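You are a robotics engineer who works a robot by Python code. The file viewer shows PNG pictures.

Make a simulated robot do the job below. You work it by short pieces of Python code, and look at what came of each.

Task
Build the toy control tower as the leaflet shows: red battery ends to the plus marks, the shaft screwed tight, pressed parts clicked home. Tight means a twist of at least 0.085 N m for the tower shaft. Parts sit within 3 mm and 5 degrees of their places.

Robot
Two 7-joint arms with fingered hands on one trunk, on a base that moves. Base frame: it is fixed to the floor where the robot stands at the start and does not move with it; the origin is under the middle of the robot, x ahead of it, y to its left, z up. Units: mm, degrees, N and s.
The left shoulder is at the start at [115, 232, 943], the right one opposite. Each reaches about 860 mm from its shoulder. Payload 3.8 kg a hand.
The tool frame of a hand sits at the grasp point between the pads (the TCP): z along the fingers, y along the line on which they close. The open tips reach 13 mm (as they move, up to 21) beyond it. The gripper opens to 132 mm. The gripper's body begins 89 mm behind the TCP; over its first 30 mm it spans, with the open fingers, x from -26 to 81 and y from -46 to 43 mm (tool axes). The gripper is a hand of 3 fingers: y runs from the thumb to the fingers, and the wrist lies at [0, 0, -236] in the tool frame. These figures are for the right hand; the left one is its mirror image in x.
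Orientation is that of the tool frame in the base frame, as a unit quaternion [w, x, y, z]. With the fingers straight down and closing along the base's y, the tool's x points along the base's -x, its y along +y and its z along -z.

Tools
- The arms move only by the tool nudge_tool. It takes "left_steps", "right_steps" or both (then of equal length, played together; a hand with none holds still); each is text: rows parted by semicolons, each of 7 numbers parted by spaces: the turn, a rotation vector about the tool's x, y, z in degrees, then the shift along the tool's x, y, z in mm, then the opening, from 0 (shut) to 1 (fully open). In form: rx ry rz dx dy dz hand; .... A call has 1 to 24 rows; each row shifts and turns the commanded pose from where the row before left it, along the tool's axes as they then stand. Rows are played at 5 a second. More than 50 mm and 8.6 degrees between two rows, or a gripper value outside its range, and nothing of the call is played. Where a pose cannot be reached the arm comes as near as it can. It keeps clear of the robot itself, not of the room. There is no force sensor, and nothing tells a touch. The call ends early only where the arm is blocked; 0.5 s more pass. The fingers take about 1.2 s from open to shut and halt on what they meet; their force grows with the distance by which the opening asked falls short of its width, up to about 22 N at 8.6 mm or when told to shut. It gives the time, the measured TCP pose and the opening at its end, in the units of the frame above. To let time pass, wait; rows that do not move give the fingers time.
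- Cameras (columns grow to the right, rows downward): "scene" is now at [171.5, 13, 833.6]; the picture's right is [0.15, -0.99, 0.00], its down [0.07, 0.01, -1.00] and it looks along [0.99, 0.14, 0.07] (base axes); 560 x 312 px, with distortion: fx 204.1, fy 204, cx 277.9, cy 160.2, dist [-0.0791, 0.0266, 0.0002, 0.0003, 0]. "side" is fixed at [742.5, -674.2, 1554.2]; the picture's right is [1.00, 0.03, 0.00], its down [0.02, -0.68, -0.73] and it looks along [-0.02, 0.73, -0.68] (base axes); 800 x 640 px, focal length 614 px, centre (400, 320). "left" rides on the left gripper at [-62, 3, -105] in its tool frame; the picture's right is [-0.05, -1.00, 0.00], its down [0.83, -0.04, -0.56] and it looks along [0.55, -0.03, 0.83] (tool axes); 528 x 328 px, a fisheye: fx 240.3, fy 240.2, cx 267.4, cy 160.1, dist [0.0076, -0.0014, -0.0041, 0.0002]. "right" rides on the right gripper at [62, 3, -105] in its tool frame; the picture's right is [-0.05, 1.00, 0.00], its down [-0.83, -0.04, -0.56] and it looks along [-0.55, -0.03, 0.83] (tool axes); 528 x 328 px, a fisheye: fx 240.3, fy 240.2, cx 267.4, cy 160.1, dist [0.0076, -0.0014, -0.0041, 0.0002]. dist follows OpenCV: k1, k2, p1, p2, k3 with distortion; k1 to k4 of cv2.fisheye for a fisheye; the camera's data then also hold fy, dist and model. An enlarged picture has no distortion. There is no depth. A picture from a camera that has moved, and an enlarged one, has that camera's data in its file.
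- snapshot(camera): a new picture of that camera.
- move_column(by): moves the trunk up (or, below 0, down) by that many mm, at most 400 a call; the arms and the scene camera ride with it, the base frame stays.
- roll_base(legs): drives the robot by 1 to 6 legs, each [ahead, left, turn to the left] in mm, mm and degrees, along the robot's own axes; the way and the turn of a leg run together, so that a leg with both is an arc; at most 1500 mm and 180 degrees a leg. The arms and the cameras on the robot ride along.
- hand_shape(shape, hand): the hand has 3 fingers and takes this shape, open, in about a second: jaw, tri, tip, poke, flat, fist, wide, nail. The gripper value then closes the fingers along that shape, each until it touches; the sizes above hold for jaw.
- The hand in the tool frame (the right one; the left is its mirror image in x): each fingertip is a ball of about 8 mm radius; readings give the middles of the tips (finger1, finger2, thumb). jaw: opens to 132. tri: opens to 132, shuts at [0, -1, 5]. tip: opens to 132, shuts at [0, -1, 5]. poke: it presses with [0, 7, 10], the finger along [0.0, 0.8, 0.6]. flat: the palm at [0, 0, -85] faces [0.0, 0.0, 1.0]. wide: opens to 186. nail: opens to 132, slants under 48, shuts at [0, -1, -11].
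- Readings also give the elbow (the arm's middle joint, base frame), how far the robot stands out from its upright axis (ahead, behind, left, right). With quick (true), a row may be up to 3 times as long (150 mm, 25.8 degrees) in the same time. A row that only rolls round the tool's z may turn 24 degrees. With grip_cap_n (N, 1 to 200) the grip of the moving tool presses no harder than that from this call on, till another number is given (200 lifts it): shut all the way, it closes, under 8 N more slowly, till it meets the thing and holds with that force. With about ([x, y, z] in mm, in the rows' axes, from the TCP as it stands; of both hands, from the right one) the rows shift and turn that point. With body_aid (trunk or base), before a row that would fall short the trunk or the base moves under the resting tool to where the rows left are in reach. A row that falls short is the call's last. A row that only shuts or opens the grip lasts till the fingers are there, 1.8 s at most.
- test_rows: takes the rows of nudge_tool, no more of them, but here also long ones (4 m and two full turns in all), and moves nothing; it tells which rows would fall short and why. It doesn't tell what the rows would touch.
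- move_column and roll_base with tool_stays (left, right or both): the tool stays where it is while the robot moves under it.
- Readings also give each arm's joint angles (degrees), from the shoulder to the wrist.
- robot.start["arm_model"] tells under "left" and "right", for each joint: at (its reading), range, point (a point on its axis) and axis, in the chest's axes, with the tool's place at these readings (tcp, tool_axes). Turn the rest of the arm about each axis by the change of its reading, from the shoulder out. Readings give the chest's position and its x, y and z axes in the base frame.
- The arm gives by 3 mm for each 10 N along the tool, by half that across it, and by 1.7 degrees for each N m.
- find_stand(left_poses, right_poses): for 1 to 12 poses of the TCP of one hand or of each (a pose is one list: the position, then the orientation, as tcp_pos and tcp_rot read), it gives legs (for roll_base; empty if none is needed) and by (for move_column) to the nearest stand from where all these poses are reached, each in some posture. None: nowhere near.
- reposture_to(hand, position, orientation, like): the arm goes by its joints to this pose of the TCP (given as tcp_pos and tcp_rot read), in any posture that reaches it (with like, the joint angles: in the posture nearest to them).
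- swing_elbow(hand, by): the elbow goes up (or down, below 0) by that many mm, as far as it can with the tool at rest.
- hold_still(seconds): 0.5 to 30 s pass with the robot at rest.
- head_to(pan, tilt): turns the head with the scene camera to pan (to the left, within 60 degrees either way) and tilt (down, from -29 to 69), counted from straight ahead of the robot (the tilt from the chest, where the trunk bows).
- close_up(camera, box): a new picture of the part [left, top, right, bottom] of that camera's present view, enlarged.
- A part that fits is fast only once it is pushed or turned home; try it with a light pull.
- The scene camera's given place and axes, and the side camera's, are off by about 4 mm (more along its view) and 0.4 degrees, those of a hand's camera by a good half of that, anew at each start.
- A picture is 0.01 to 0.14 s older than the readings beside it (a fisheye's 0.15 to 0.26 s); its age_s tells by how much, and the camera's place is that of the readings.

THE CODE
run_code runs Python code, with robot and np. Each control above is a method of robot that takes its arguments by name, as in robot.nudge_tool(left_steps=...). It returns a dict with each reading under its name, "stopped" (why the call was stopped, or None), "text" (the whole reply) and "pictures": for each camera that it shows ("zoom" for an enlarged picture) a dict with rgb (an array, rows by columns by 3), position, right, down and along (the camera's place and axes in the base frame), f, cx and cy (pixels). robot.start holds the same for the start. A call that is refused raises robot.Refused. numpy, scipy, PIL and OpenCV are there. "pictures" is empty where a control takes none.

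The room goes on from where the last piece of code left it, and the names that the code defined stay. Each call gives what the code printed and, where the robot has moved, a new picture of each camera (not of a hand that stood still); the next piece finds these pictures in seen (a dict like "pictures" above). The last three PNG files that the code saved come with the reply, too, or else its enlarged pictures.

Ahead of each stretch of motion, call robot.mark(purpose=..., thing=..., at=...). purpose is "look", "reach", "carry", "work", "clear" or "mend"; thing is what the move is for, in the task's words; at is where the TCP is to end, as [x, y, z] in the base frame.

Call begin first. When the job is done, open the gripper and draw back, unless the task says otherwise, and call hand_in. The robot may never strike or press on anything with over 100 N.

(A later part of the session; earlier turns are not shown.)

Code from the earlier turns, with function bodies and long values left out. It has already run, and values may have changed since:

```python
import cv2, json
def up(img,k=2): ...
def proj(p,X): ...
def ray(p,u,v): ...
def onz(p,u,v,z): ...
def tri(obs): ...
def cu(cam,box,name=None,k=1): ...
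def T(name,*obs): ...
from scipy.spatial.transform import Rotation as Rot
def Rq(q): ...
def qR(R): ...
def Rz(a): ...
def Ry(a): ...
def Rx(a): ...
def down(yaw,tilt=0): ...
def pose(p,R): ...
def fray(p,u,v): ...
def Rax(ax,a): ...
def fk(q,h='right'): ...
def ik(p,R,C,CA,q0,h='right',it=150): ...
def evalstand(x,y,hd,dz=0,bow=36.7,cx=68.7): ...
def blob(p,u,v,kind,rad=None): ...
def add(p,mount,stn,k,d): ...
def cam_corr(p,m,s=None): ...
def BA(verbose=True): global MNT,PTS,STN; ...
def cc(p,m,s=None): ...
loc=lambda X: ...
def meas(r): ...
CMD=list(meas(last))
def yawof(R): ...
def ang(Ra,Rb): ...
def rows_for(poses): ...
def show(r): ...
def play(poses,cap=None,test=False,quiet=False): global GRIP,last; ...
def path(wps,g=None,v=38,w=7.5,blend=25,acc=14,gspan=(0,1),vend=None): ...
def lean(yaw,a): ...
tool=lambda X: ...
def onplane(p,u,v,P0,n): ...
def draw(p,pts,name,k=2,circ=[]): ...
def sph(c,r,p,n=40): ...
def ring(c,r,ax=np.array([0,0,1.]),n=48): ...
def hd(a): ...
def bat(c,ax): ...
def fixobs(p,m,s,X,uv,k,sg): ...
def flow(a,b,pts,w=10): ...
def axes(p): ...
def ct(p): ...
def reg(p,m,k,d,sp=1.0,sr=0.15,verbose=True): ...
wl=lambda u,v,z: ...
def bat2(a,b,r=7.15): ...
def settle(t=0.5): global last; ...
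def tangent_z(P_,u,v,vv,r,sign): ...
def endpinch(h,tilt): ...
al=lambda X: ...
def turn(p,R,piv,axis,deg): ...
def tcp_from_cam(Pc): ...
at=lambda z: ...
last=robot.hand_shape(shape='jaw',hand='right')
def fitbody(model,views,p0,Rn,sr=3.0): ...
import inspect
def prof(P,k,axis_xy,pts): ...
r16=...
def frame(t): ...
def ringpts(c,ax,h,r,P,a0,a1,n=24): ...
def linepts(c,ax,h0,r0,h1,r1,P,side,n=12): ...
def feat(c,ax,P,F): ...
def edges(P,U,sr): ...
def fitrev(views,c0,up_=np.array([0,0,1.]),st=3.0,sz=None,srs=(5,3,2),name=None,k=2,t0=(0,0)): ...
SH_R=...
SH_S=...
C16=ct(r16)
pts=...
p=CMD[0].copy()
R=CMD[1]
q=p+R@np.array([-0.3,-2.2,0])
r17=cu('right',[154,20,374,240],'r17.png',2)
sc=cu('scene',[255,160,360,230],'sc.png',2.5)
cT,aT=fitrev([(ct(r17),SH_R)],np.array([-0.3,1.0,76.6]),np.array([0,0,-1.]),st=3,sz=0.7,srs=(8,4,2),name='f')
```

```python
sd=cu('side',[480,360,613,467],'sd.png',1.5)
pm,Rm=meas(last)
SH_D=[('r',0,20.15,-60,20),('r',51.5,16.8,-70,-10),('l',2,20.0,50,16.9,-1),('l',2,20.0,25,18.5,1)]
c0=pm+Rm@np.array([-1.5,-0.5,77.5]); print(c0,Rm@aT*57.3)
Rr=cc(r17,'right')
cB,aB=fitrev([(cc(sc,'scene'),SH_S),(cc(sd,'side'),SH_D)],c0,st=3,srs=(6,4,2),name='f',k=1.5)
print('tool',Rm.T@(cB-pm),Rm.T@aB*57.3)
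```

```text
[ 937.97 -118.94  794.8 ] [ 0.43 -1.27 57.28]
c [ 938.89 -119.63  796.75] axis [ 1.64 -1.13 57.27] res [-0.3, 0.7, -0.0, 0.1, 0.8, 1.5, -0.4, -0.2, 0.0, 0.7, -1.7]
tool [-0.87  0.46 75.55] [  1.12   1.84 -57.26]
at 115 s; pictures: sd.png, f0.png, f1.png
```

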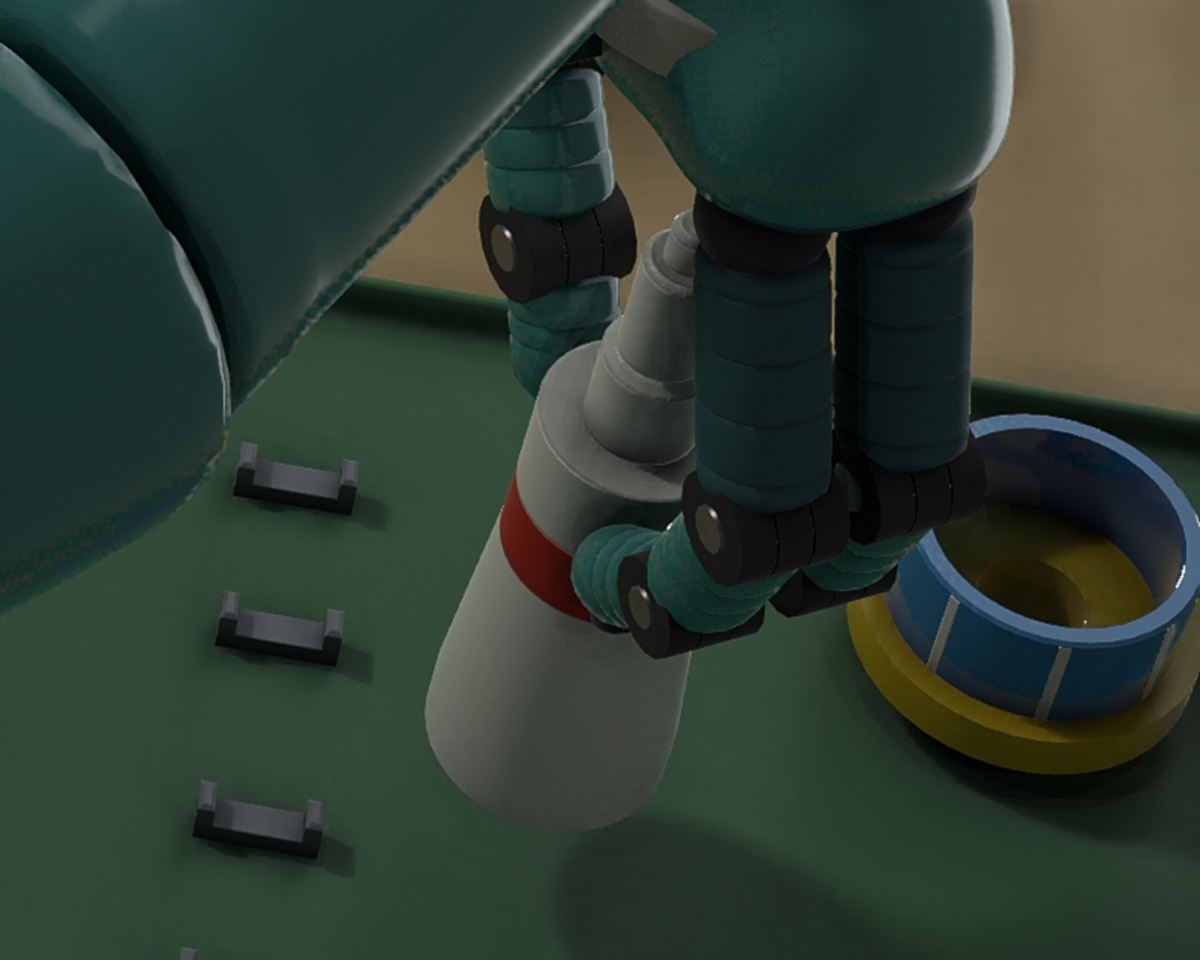

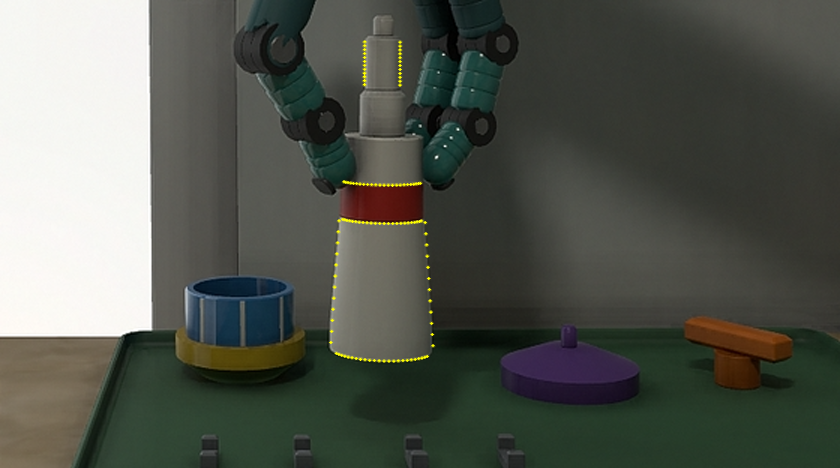

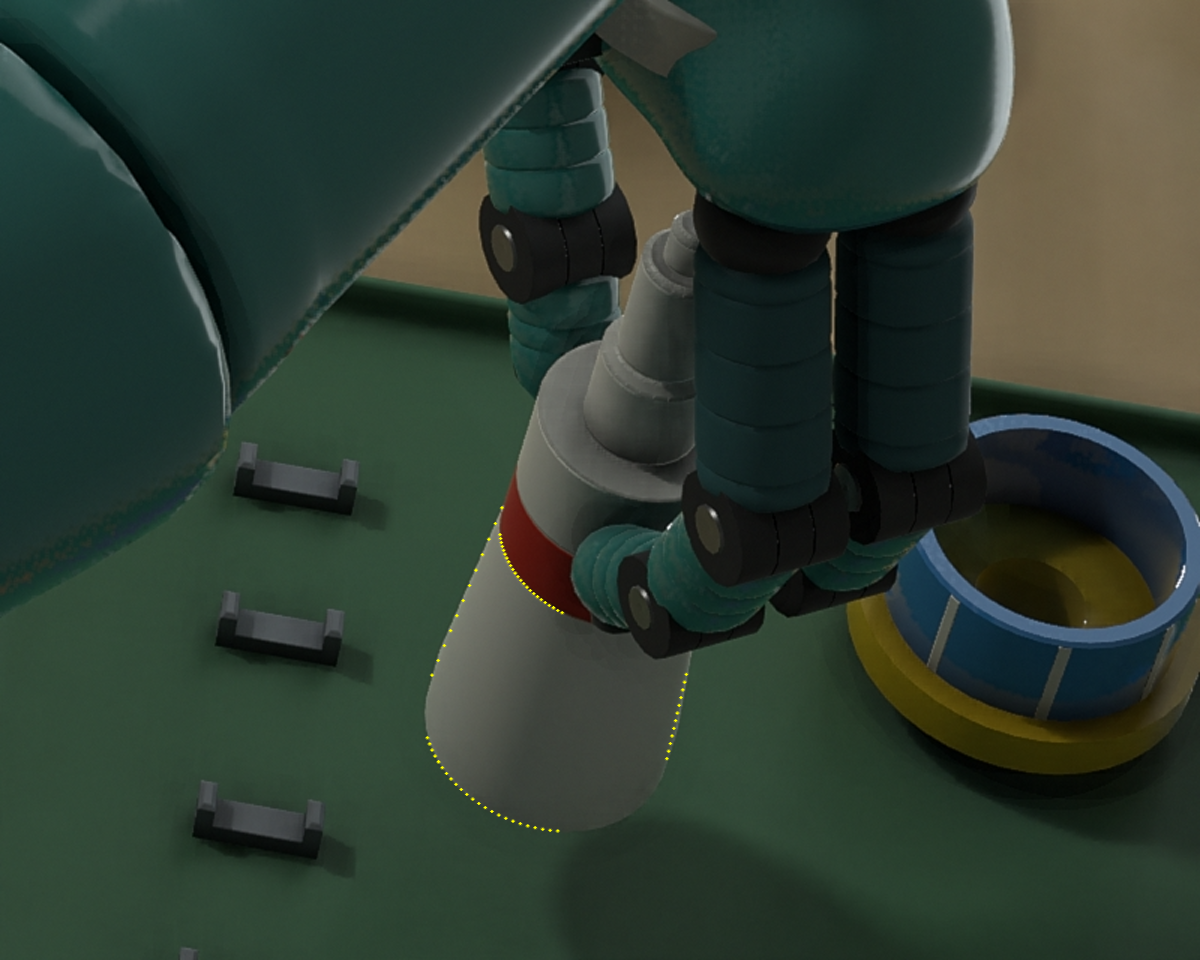

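```python
sb_=np.array([-1.5,-0.4,77.0]); sa_=np.array([0.4,1.6,-57.3]); sa_/=np.linalg.norm(sa_)
def upright(R,a):
    w=R@a; rv=np.cross(w,[0,0,1.]); n=np.linalg.norm(rv)
    return Rot.from_rotvec(rv/n*np.arcsin(n)).as_matrix()@R
Ri=upright(down(338),sa_)
ST=PTS['ST']
tg=ST+[0,0,6]-Ri@sb_-np.array([0.8,0.3,0.5]); print(tg)
robot.mark(purpose='carry',thing='tower shaft',at=(tg-[0,0,9]).round(1).tolist())
p=CMD[0].copy()
ps=path([((p+tg)/2+[0,0,18],down(269)),(tg,Ri)],v=32,w=8.3,blend=60,acc=12)
print(len(ps)); play(ps,test=True)
```

```text
[703.66 -38.87 880.15]
19
every row is in reach
right fingertips at the last pose, as now bent (base frame): [[700.0, -16.0, 876.0], [723.0, -24.0, 876.0], [696.0, -57.0, 877.0]]
at 115 s; pictures: scene, side
```

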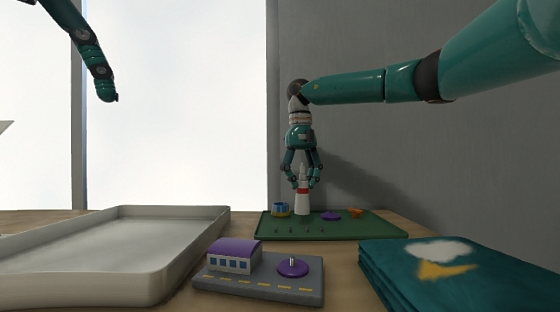

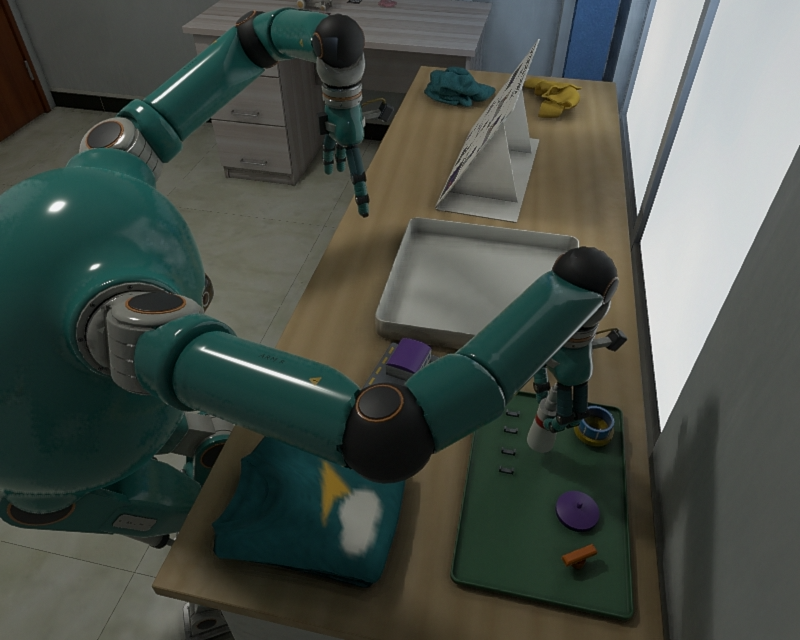

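```python
Ri=upright(down(332),sa_)
tg=ST+[0,0,6]-Ri@sb_-np.array([0.8,0.3,0.5])
p=CMD[0].copy()
ps=path([((p+tg)/2+[0,0,20],down(266)),(tg,Ri)],v=32,w=8.3,blend=60,acc=12)
play(ps); settle()
r18=cu('right',[154,0,374,220],'r18.png',2)
s15=cu('scene',[205,170,375,312],'s15.png',2)
l6=cu('left',[330,120,430,220],'l6.png',2)
```

```text
t 118.9 stop None | tcp [702.5 -38.3 882.1] yaw -28.1 | err [-1.04  0.4   1.95] rot [-0.1, 0.26, -0.12] | gap 24.4 [[12.8, 20.1, 5.3], [-12.2, 19.6, 5.1], [-0.3, -21.2, 3.7]] | q [105.5, 88.9, -56.5, 133.7, -74.2, 92.0, -145.3]
t 119.4 stop None | tcp [702.4 -38.4 881.9] yaw -28.1 | err [-1.14  0.3   1.75] rot [-0.32, -0.16, -0.13] | gap 24.4 [[12.8, 20.1, 5.3], [-12.2, 19.6, 5.1], [-0.3, -21.2, 3.7]] | q [105.6, 88.9, -56.5, 134.0, -74.6, 92.1, -144.9]
at 119 s; pictures: scene, right, side, r18.png, s15.png, l6.png
```

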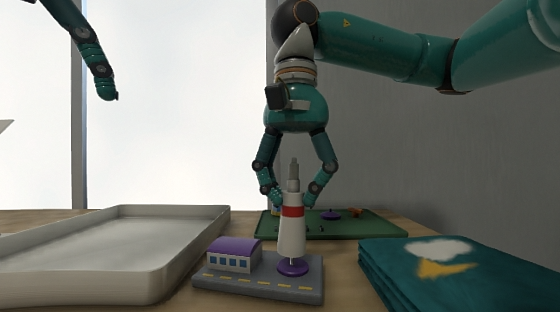

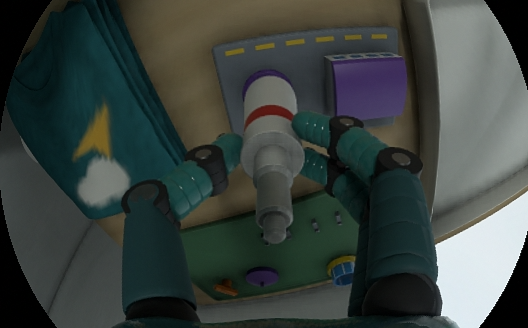

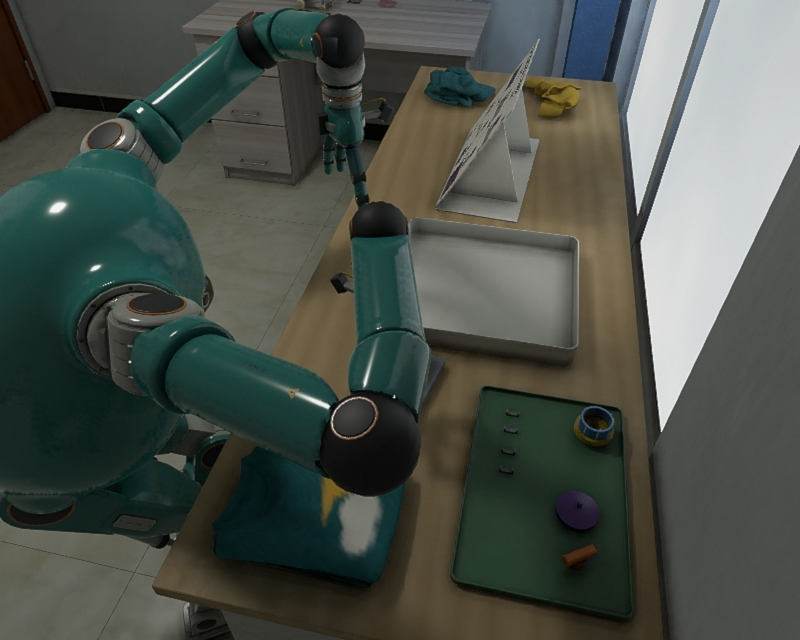

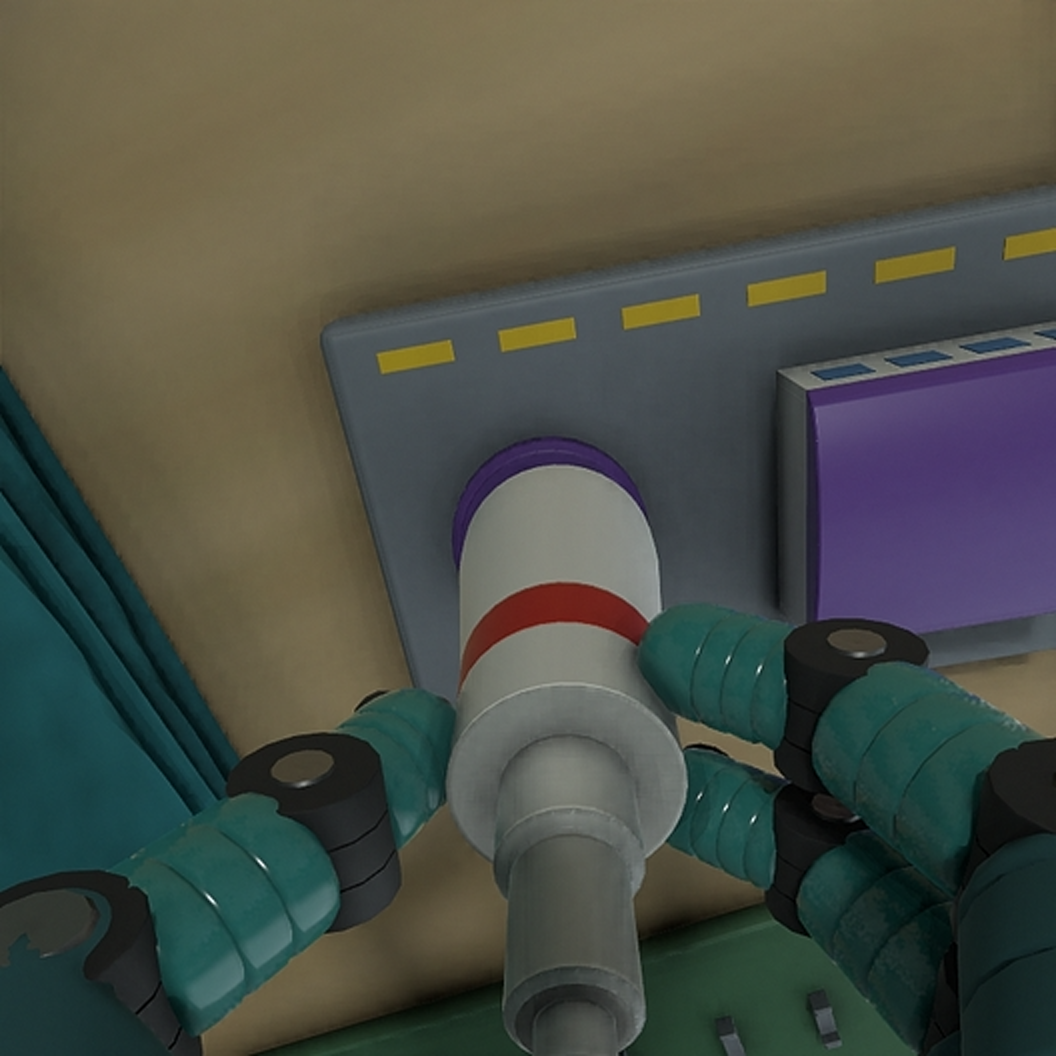

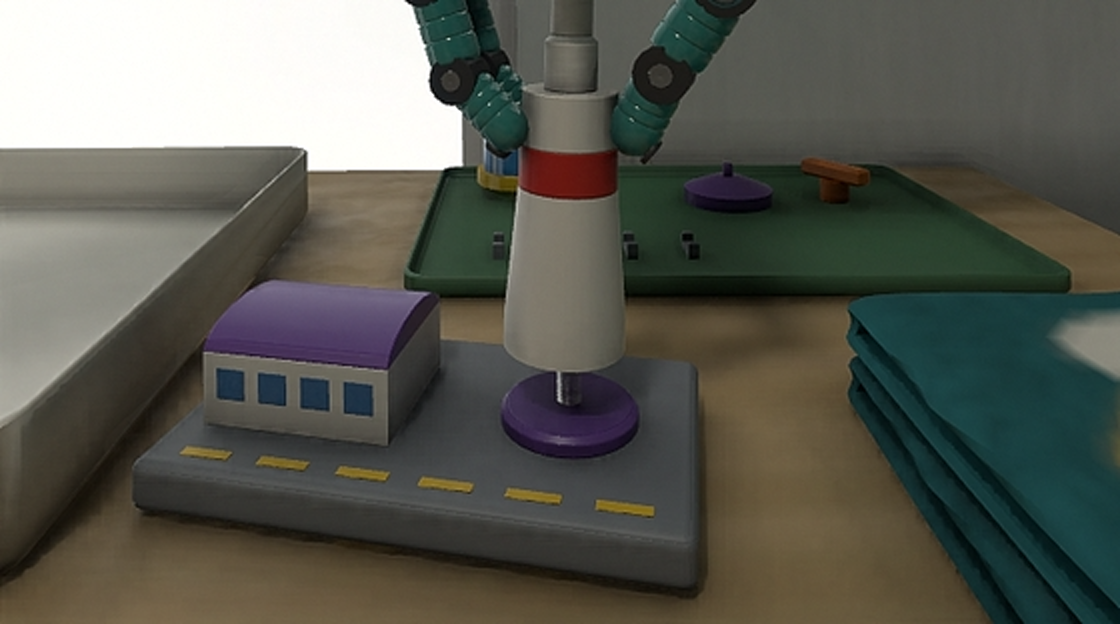

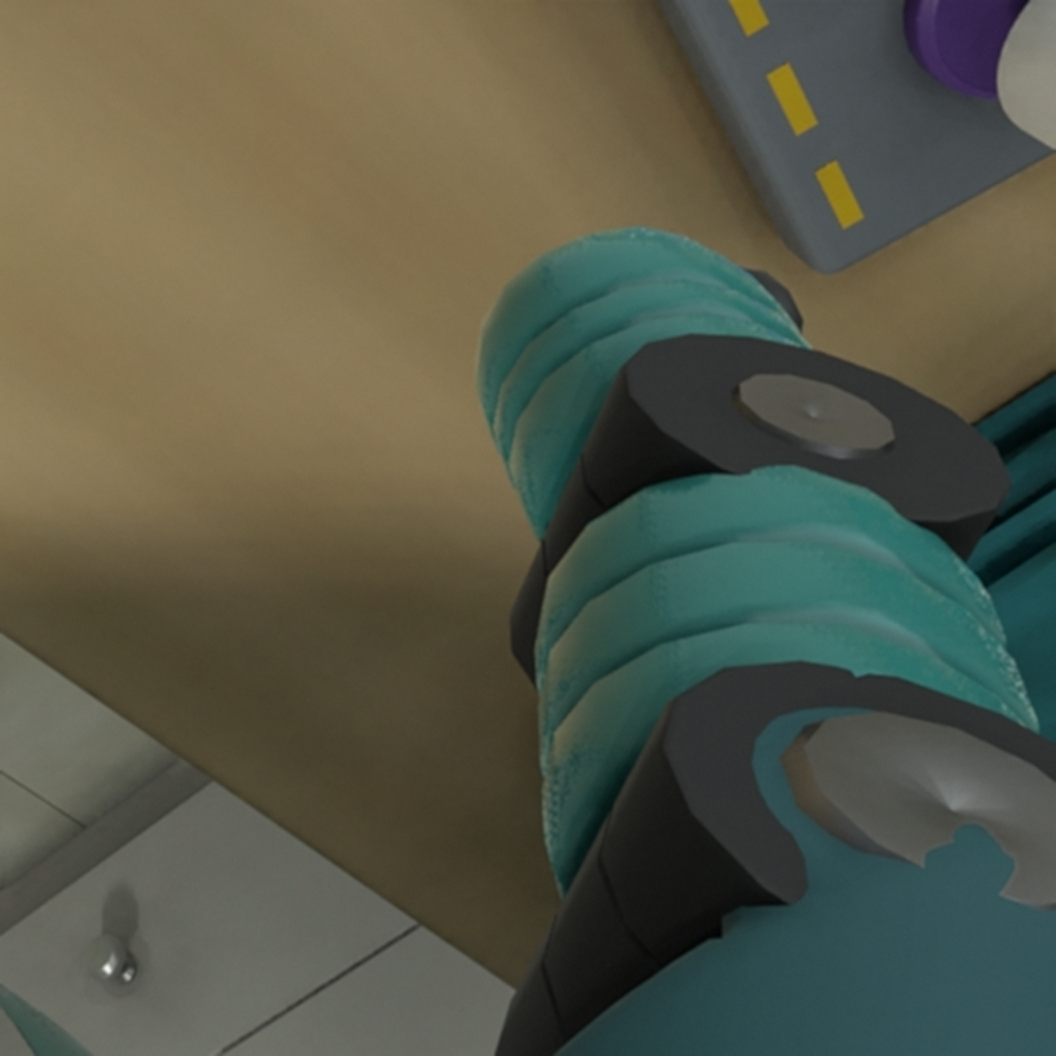

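```python
def areg(p,m,extra={},k=1,names=('D1','D2','D3','D4','D5','D6'),verbose=True):
    q=cc(p,m); d={}
    im=cv2.GaussianBlur(p['rgb'].astype(np.float32),(0,0),0.6); s=(im[...,0]+im[...,1])/2-im[...,2]
    g=im[...,1]/(im[...,2]+5)
    mk=((s>30)&(g>2.0)).astype(np.uint8); n,lab,st,ce=cv2.connectedComponentsWithStats(mk,connectivity=4); H,W=mk.shape
    for nm in names:
        u=proj(q,PTS[nm]); best=None
        for l in range(1,n):
            x,y,w,h,a=st[l]
            if a<8 or x==0 or y==0 or x+w>=W or y+h>=H: continue
            e=np.linalg.norm(ce[l]+0.5-u)
            if e<14 and (best is None or e<best[0]): best=(e,ce[l]+0.5)
        if best: d[nm]=tuple(best[1]*k)
    d.update(extra)
    if verbose: print(list(d))
    return reg(p,m,k,d,verbose=verbose)
l6=cu('left',[370,50,490,170],'l6.png',2)
s16=cu('scene',[230,235,335,294],'s16.png',2.5)
s17=cu('scene',[170,150,415,287],'s17.png',2)
R18=areg(r18,'right'); L6=areg(l6,'left'); S16=areg(s16,'scene'); S15=areg(s15,'scene')
```

```text
['D2', 'D3', 'D4', 'D5', 'D6']
reg right dpos [ 0.47 -0.87  1.35] drot [-0.06, -0.05, 0.06] maxres 0.3
['D1', 'D2', 'D3', 'D4', 'D5', 'D6']
reg left dpos [-0.31 -0.64  0.19] drot [-0.09, 0.1, -0.02] maxres 0.2
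['D3', 'D4', 'D5', 'D6']
reg scene dpos [-0.02 -0.   -0.22] drot [-0.02, 0.01, 0.0] maxres 0.1
['D2', 'D3', 'D4', 'D5', 'D6']
reg scene dpos [-0.15  0.02 -0.07] drot [-0.01, -0.0, 0.0] maxres 0.2
at 119 s; pictures: l6.png, s16.png, s17.png
```

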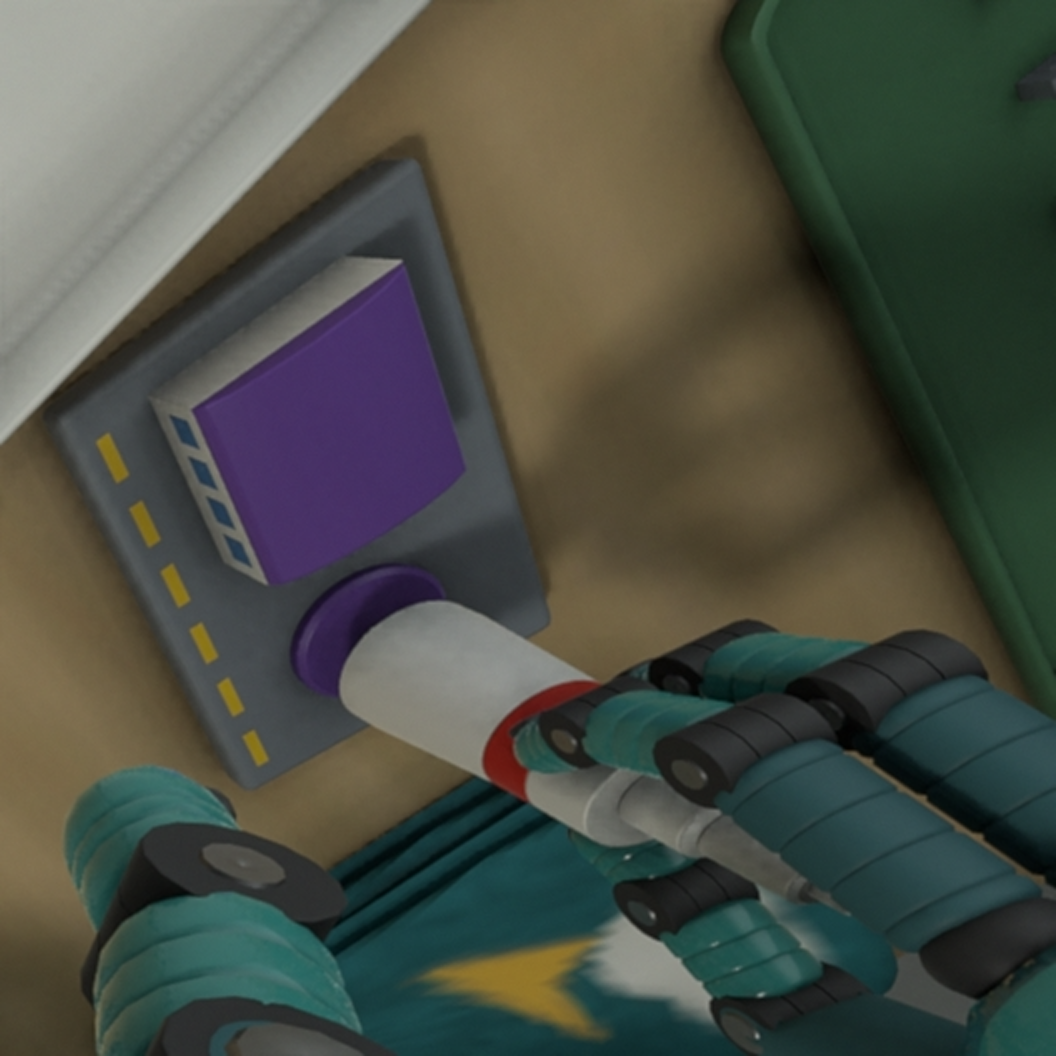

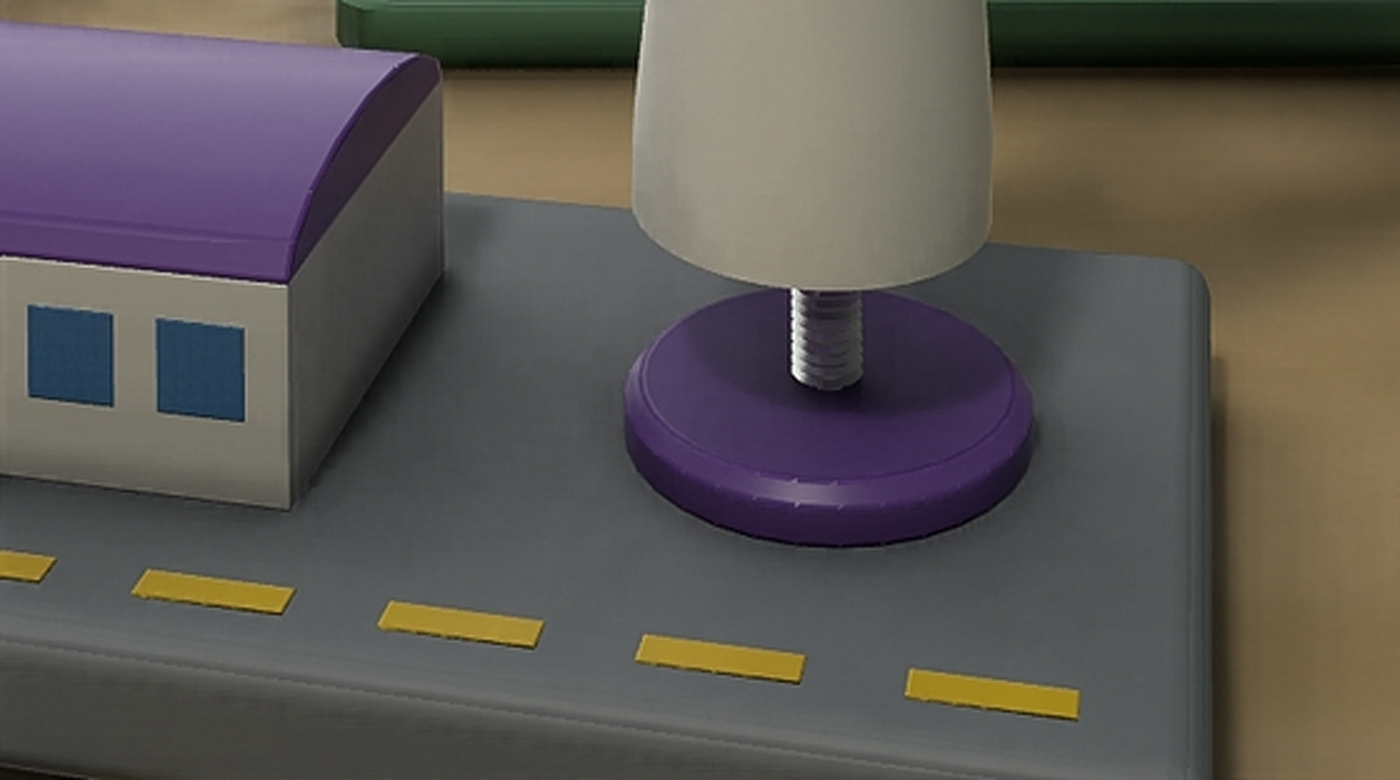

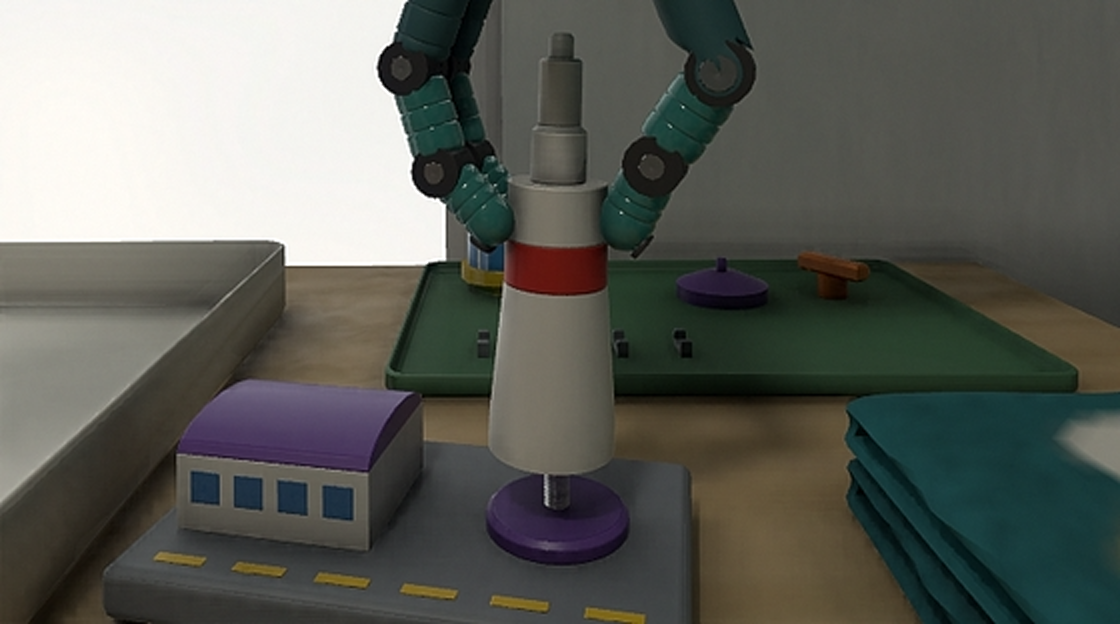

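```python
S17=areg(s17,'scene')
pm,Rm=meas(last)
cT,aT=fitrev([(ct(r18),SH_R[:6])],sb_,np.array([0,0,-1.]),st=3,sz=0.5,srs=(8,4,2))
F_L=[('r',0,20.15,-70,70),('r',51.5,16.8,-60,60),('l',2,20.0,48,17.0,1),('l',2,20.0,48,17.0,-1)]
F_S16=[('r',0,20.15,-70,70),('l',2,20.0,20,18.8,1),('l',2,20.0,20,18.8,-1)]
cB,aB=fitrev([(R18,SH_R[:6]),(L6,F_L),(S16,F_S16),(S17,SH_S)],pm+Rm@cT,st=3,srs=(6,4,2),name='f',k=2)
print('base - stud',cB-ST)
DISC=[('r',0,23.9,-50,50)]
cD,aD=fitrev([(R18,[('r',0,23.9,-50,50)]),(L6,[('r',0,23.9,-70,70)]),(S16,[('r',0,23.9,-70,70),('l',8,4,11,4,1),('l',8,4,11,4,-1)])],np.r_[ST[:2],778.8],st=0.05,sz=0.3,srs=(5,3,2))
```

```text
['D2', 'D3', 'D4', 'D5']
reg scene dpos [-0.08  0.05 -0.08] drot [-0.01, -0.0, 0.0] maxres 0.2
c [ 0.06  1.26 78.09] axis [ -1.15  -0.29 -57.29] res [-0.0, 1.0, -0.4, 0.3, -0.6, 0.5]
c [703.74 -35.18 805.33] axis [ 0.19 -2.06 57.26] res [0.0, 1.0, -0.7, 0.2, 0.1, -0.3, -0.0, None, -0.8, 0.6, -0.3, -0.9, 1.3, -0.0, 0.7, 0.2, -0.3, 0.4, 0.2, None]
base - stud [-2.27  2.13  7.67]
c [707.19 -37.77 778.86] axis [-0.01  0.   57.3 ] res [0.0, 0.8, 0.1, 0.2, -0.0]
at 119 s; pictures: f1.png, f2.png, f3.png
```

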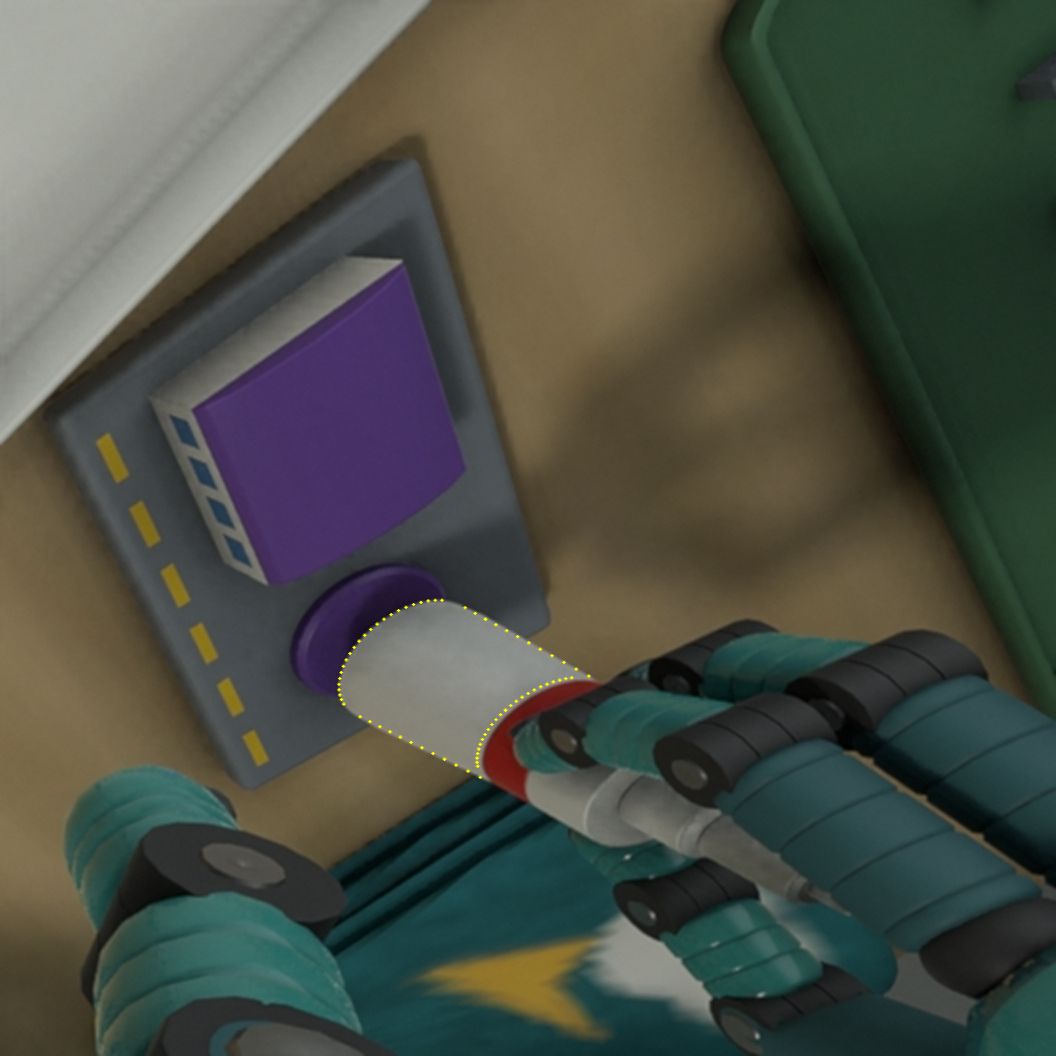

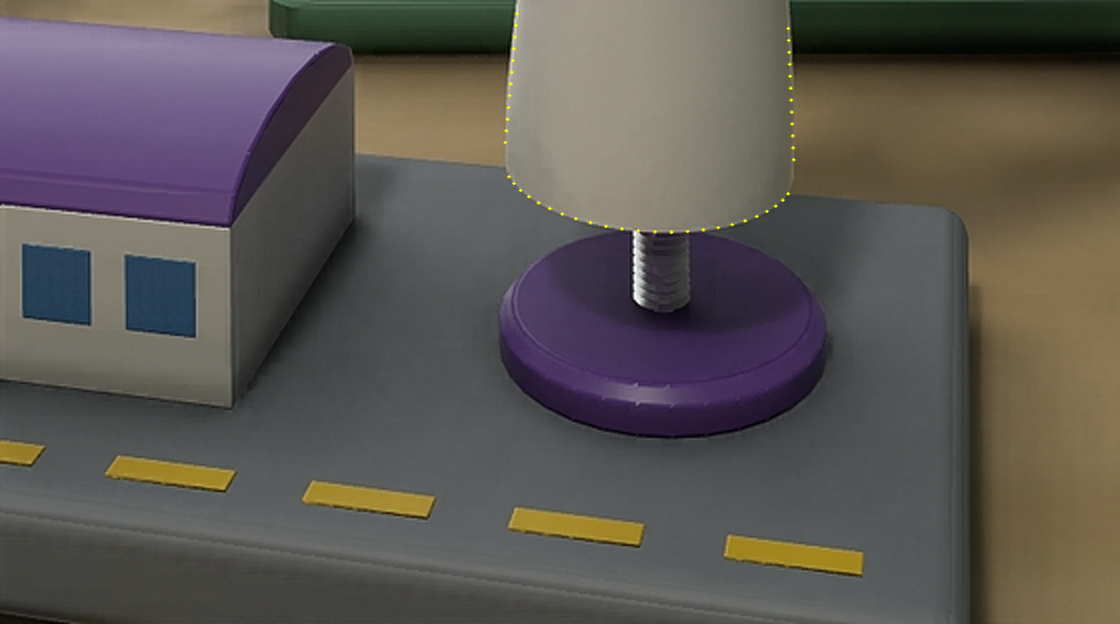

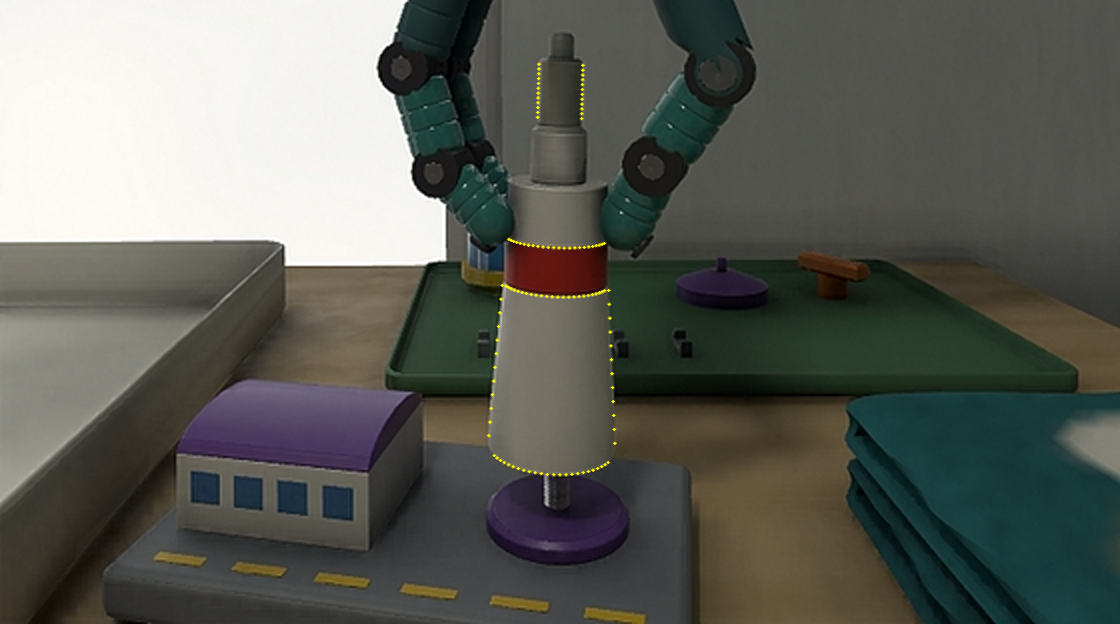

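```python
SH_R[1]=('r',51.0,16.75,-65,65)
rv=np.cross(aB,[0,0,1.]); Q=Rot.from_rotvec(rv*0.9).as_matrix()
p,R=CMD[0].copy(),CMD[1]
p2=cB+Q@(p-cB)+(ST+[0,0,2.0]-cB); R2=Q@R
print(p2,np.round(R2[:,2]*57.3,2))
ps=path([(p2,R2)],v=4,acc=3); print(len(ps))
play(ps); settle()
def look_shaft(c0,name=None,rf=SH_R[:6]):
    global r18,l6,s16,s17,R18,L6,S16,S17
    r18=cu('right',[154,10,374,230],'r18.png',2); l6=cu('left',[370,50,490,170]); s17=cu('scene',[170,150,415,287]); s16=cu('scene',[230,235,335,294],'s16.png',2.5)
    R18=areg(r18,'right',verbose=False); L6=areg(l6,'left',verbose=False); S16=areg(s16,'scene',verbose=False); S17=areg(s17,'scene',verbose=False)
    return fitrev([(R18,rf),(L6,F_L),(S16,F_S16),(S17,SH_S)],c0,st=3,srs=(7,4,2),name=name,k=2)
cB,aB=look_shaft(ST+[0,0,2]); print('base - stud',cB-ST)
cT,aT=fitrev([(ct(r18),SH_R[:6])],cT,np.array([0,0,-1.]),st=3,sz=0.5,srs=(8,4,2))
```

```text
[705.59 -38.41 874.55] [  0.57  -0.25 -57.3 ]
3
t 120.4 stop None | tcp [706.  -38.6 874.7] yaw -28.1 | err [ 0.41 -0.19  0.15] rot [-0.14, -0.04, -0.14] | gap 25.3 [[12.8, 20.1, 5.3], [-12.1, 21.3, 5.3], [-0.3, -21.2, 3.7]] | q [105.4, 87.2, -57.5, 133.1, -75.9, 93.6, -144.6]
t 120.9 stop None | tcp [705.9 -38.2 875. ] yaw -28.1 | err [0.31 0.21 0.45] rot [-0.14, -0.04, -0.14] | gap 25.8 [[12.8, 20.1, 5.3], [-12.1, 21.3, 5.3], [-0.3, -21.2, 3.7]] | q [105.4, 87.1, -57.4, 133.0, -75.9, 93.6, -144.5]
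c [709.24 -38.27 799.2 ] axis [-0.92  0.76 57.29] res [0.1, 1.5, -0.2, 0.6, -0.6, 0.1, -0.0, None, -1.0, 0.5, -0.3, -0.9, 1.4, -0.2, 0.8, 0.1, 0.0, 0.7, 0.7, -0.5]
base - stud [ 3.23 -0.96  1.54]
c [-1.85  0.91 78.13] axis [  0.28   0.32 -57.3 ] res [-0.0, 1.5, -0.3, 0.5, -0.8, 0.3]
at 121 s; pictures: scene, right, side, r18.png, s16.png
```

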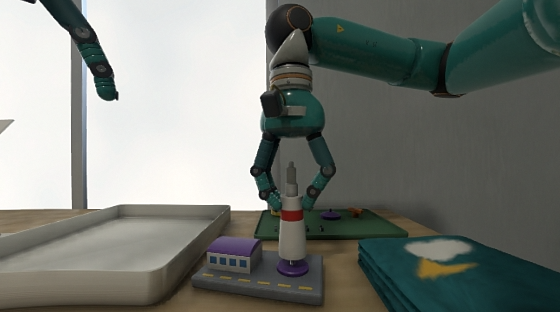

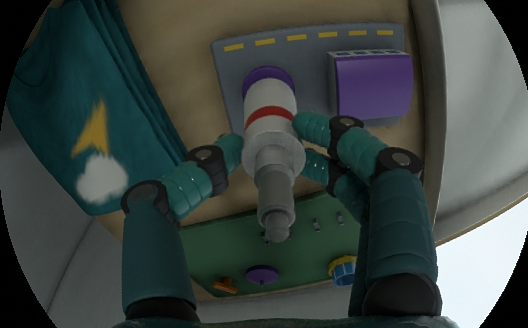

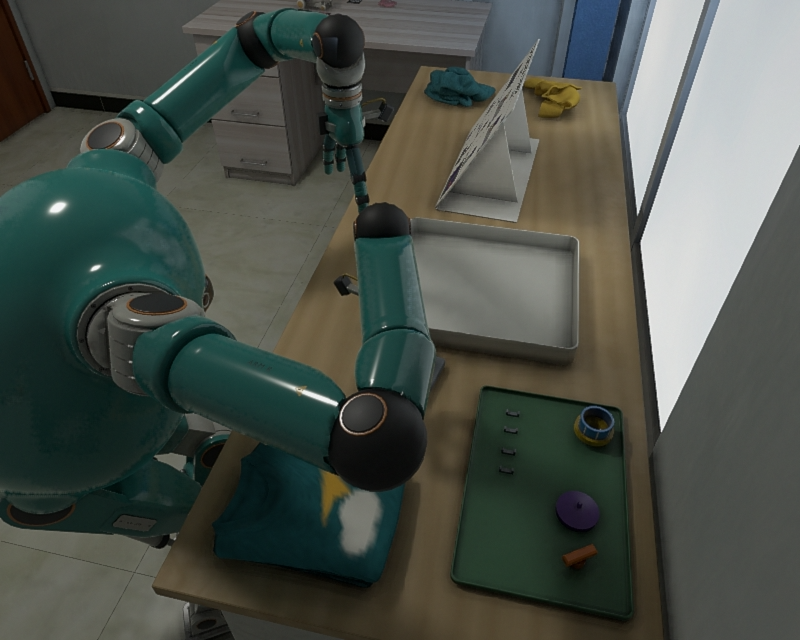

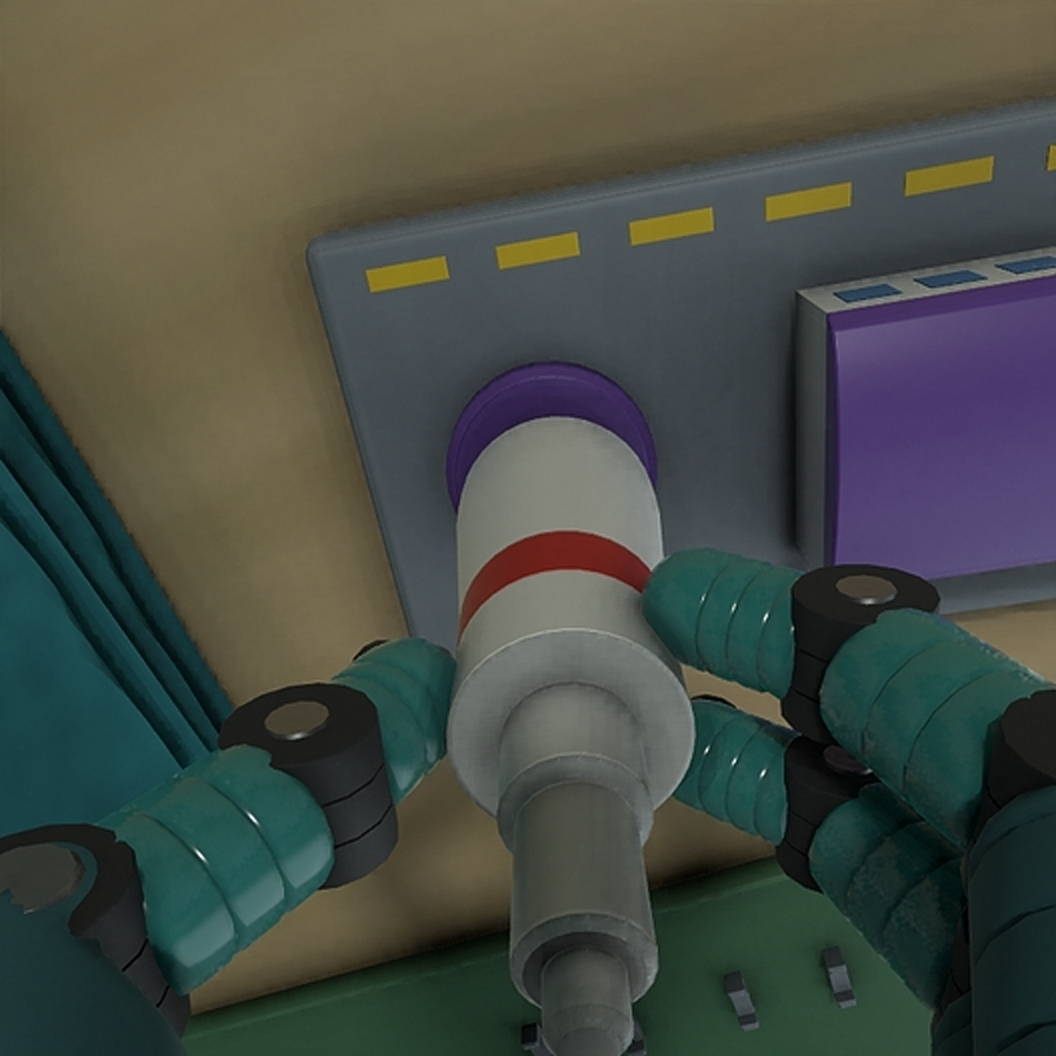

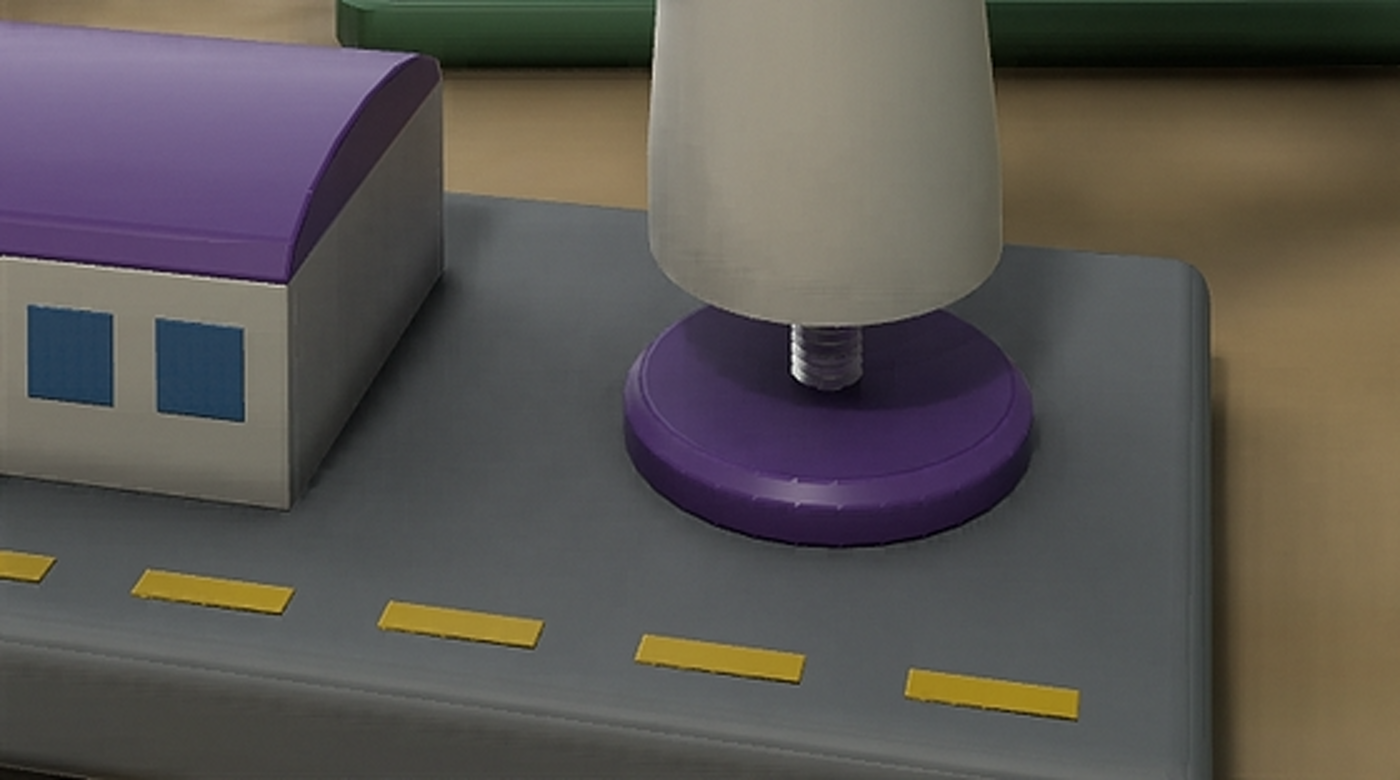

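```python
for i in range(3):
    r19=cu('right',[154,20,374,240],'r19.png',2)
    c_,a_=fitrev([(ct(r19),SH_R)],cT,np.array([0,0,-1.]),st=3,sz=0.5,srs=(8,4,2))
    if i==0: settle()
cB,aB=look_shaft(cB); print('base - stud',cB-ST)
```

```text
c [-1.86  0.83 78.17] axis [  0.3    0.39 -57.3 ] res [-0.1, 1.4, -0.2, 0.4, -1.3, -0.0, -1.2, 0.5]
t 121.4 stop None | tcp [705.8 -38.1 875.1] yaw -28.1 | err [0.21 0.31 0.55] rot [-0.14, -0.04, -0.14] | gap 25.8 [[12.8, 20.1, 5.3], [-12.1, 21.3, 5.3], [-0.3, -21.2, 3.7]] | q [105.4, 87.1, -57.4, 133.0, -75.9, 93.6, -144.5]
c [-1.84  0.84 78.09] axis [  0.31   0.37 -57.3 ] res [0.0, 1.4, -0.2, 0.4, -1.2, -0.1, -0.9, 0.6]
c [-1.87  0.84 78.19] axis [  0.29   0.39 -57.3 ] res [-0.0, 1.5, -0.2, 0.5, -1.3, -0.2, -1.1, 0.6]
c [709.25 -38.19 799.24] axis [-0.92  0.77 57.29] res [0.2, 1.5, -0.2, 0.6, -0.6, 0.1, 0.0, None, -1.0, 0.5, -0.3, -1.2, 1.5, -0.2, 0.9, 0.3, 0.0, 0.5, 0.7, -0.8]
base - stud [ 3.23 -0.88  1.58]
at 121 s; pictures: scene, side, r19.png, r18.png, s16.png
```

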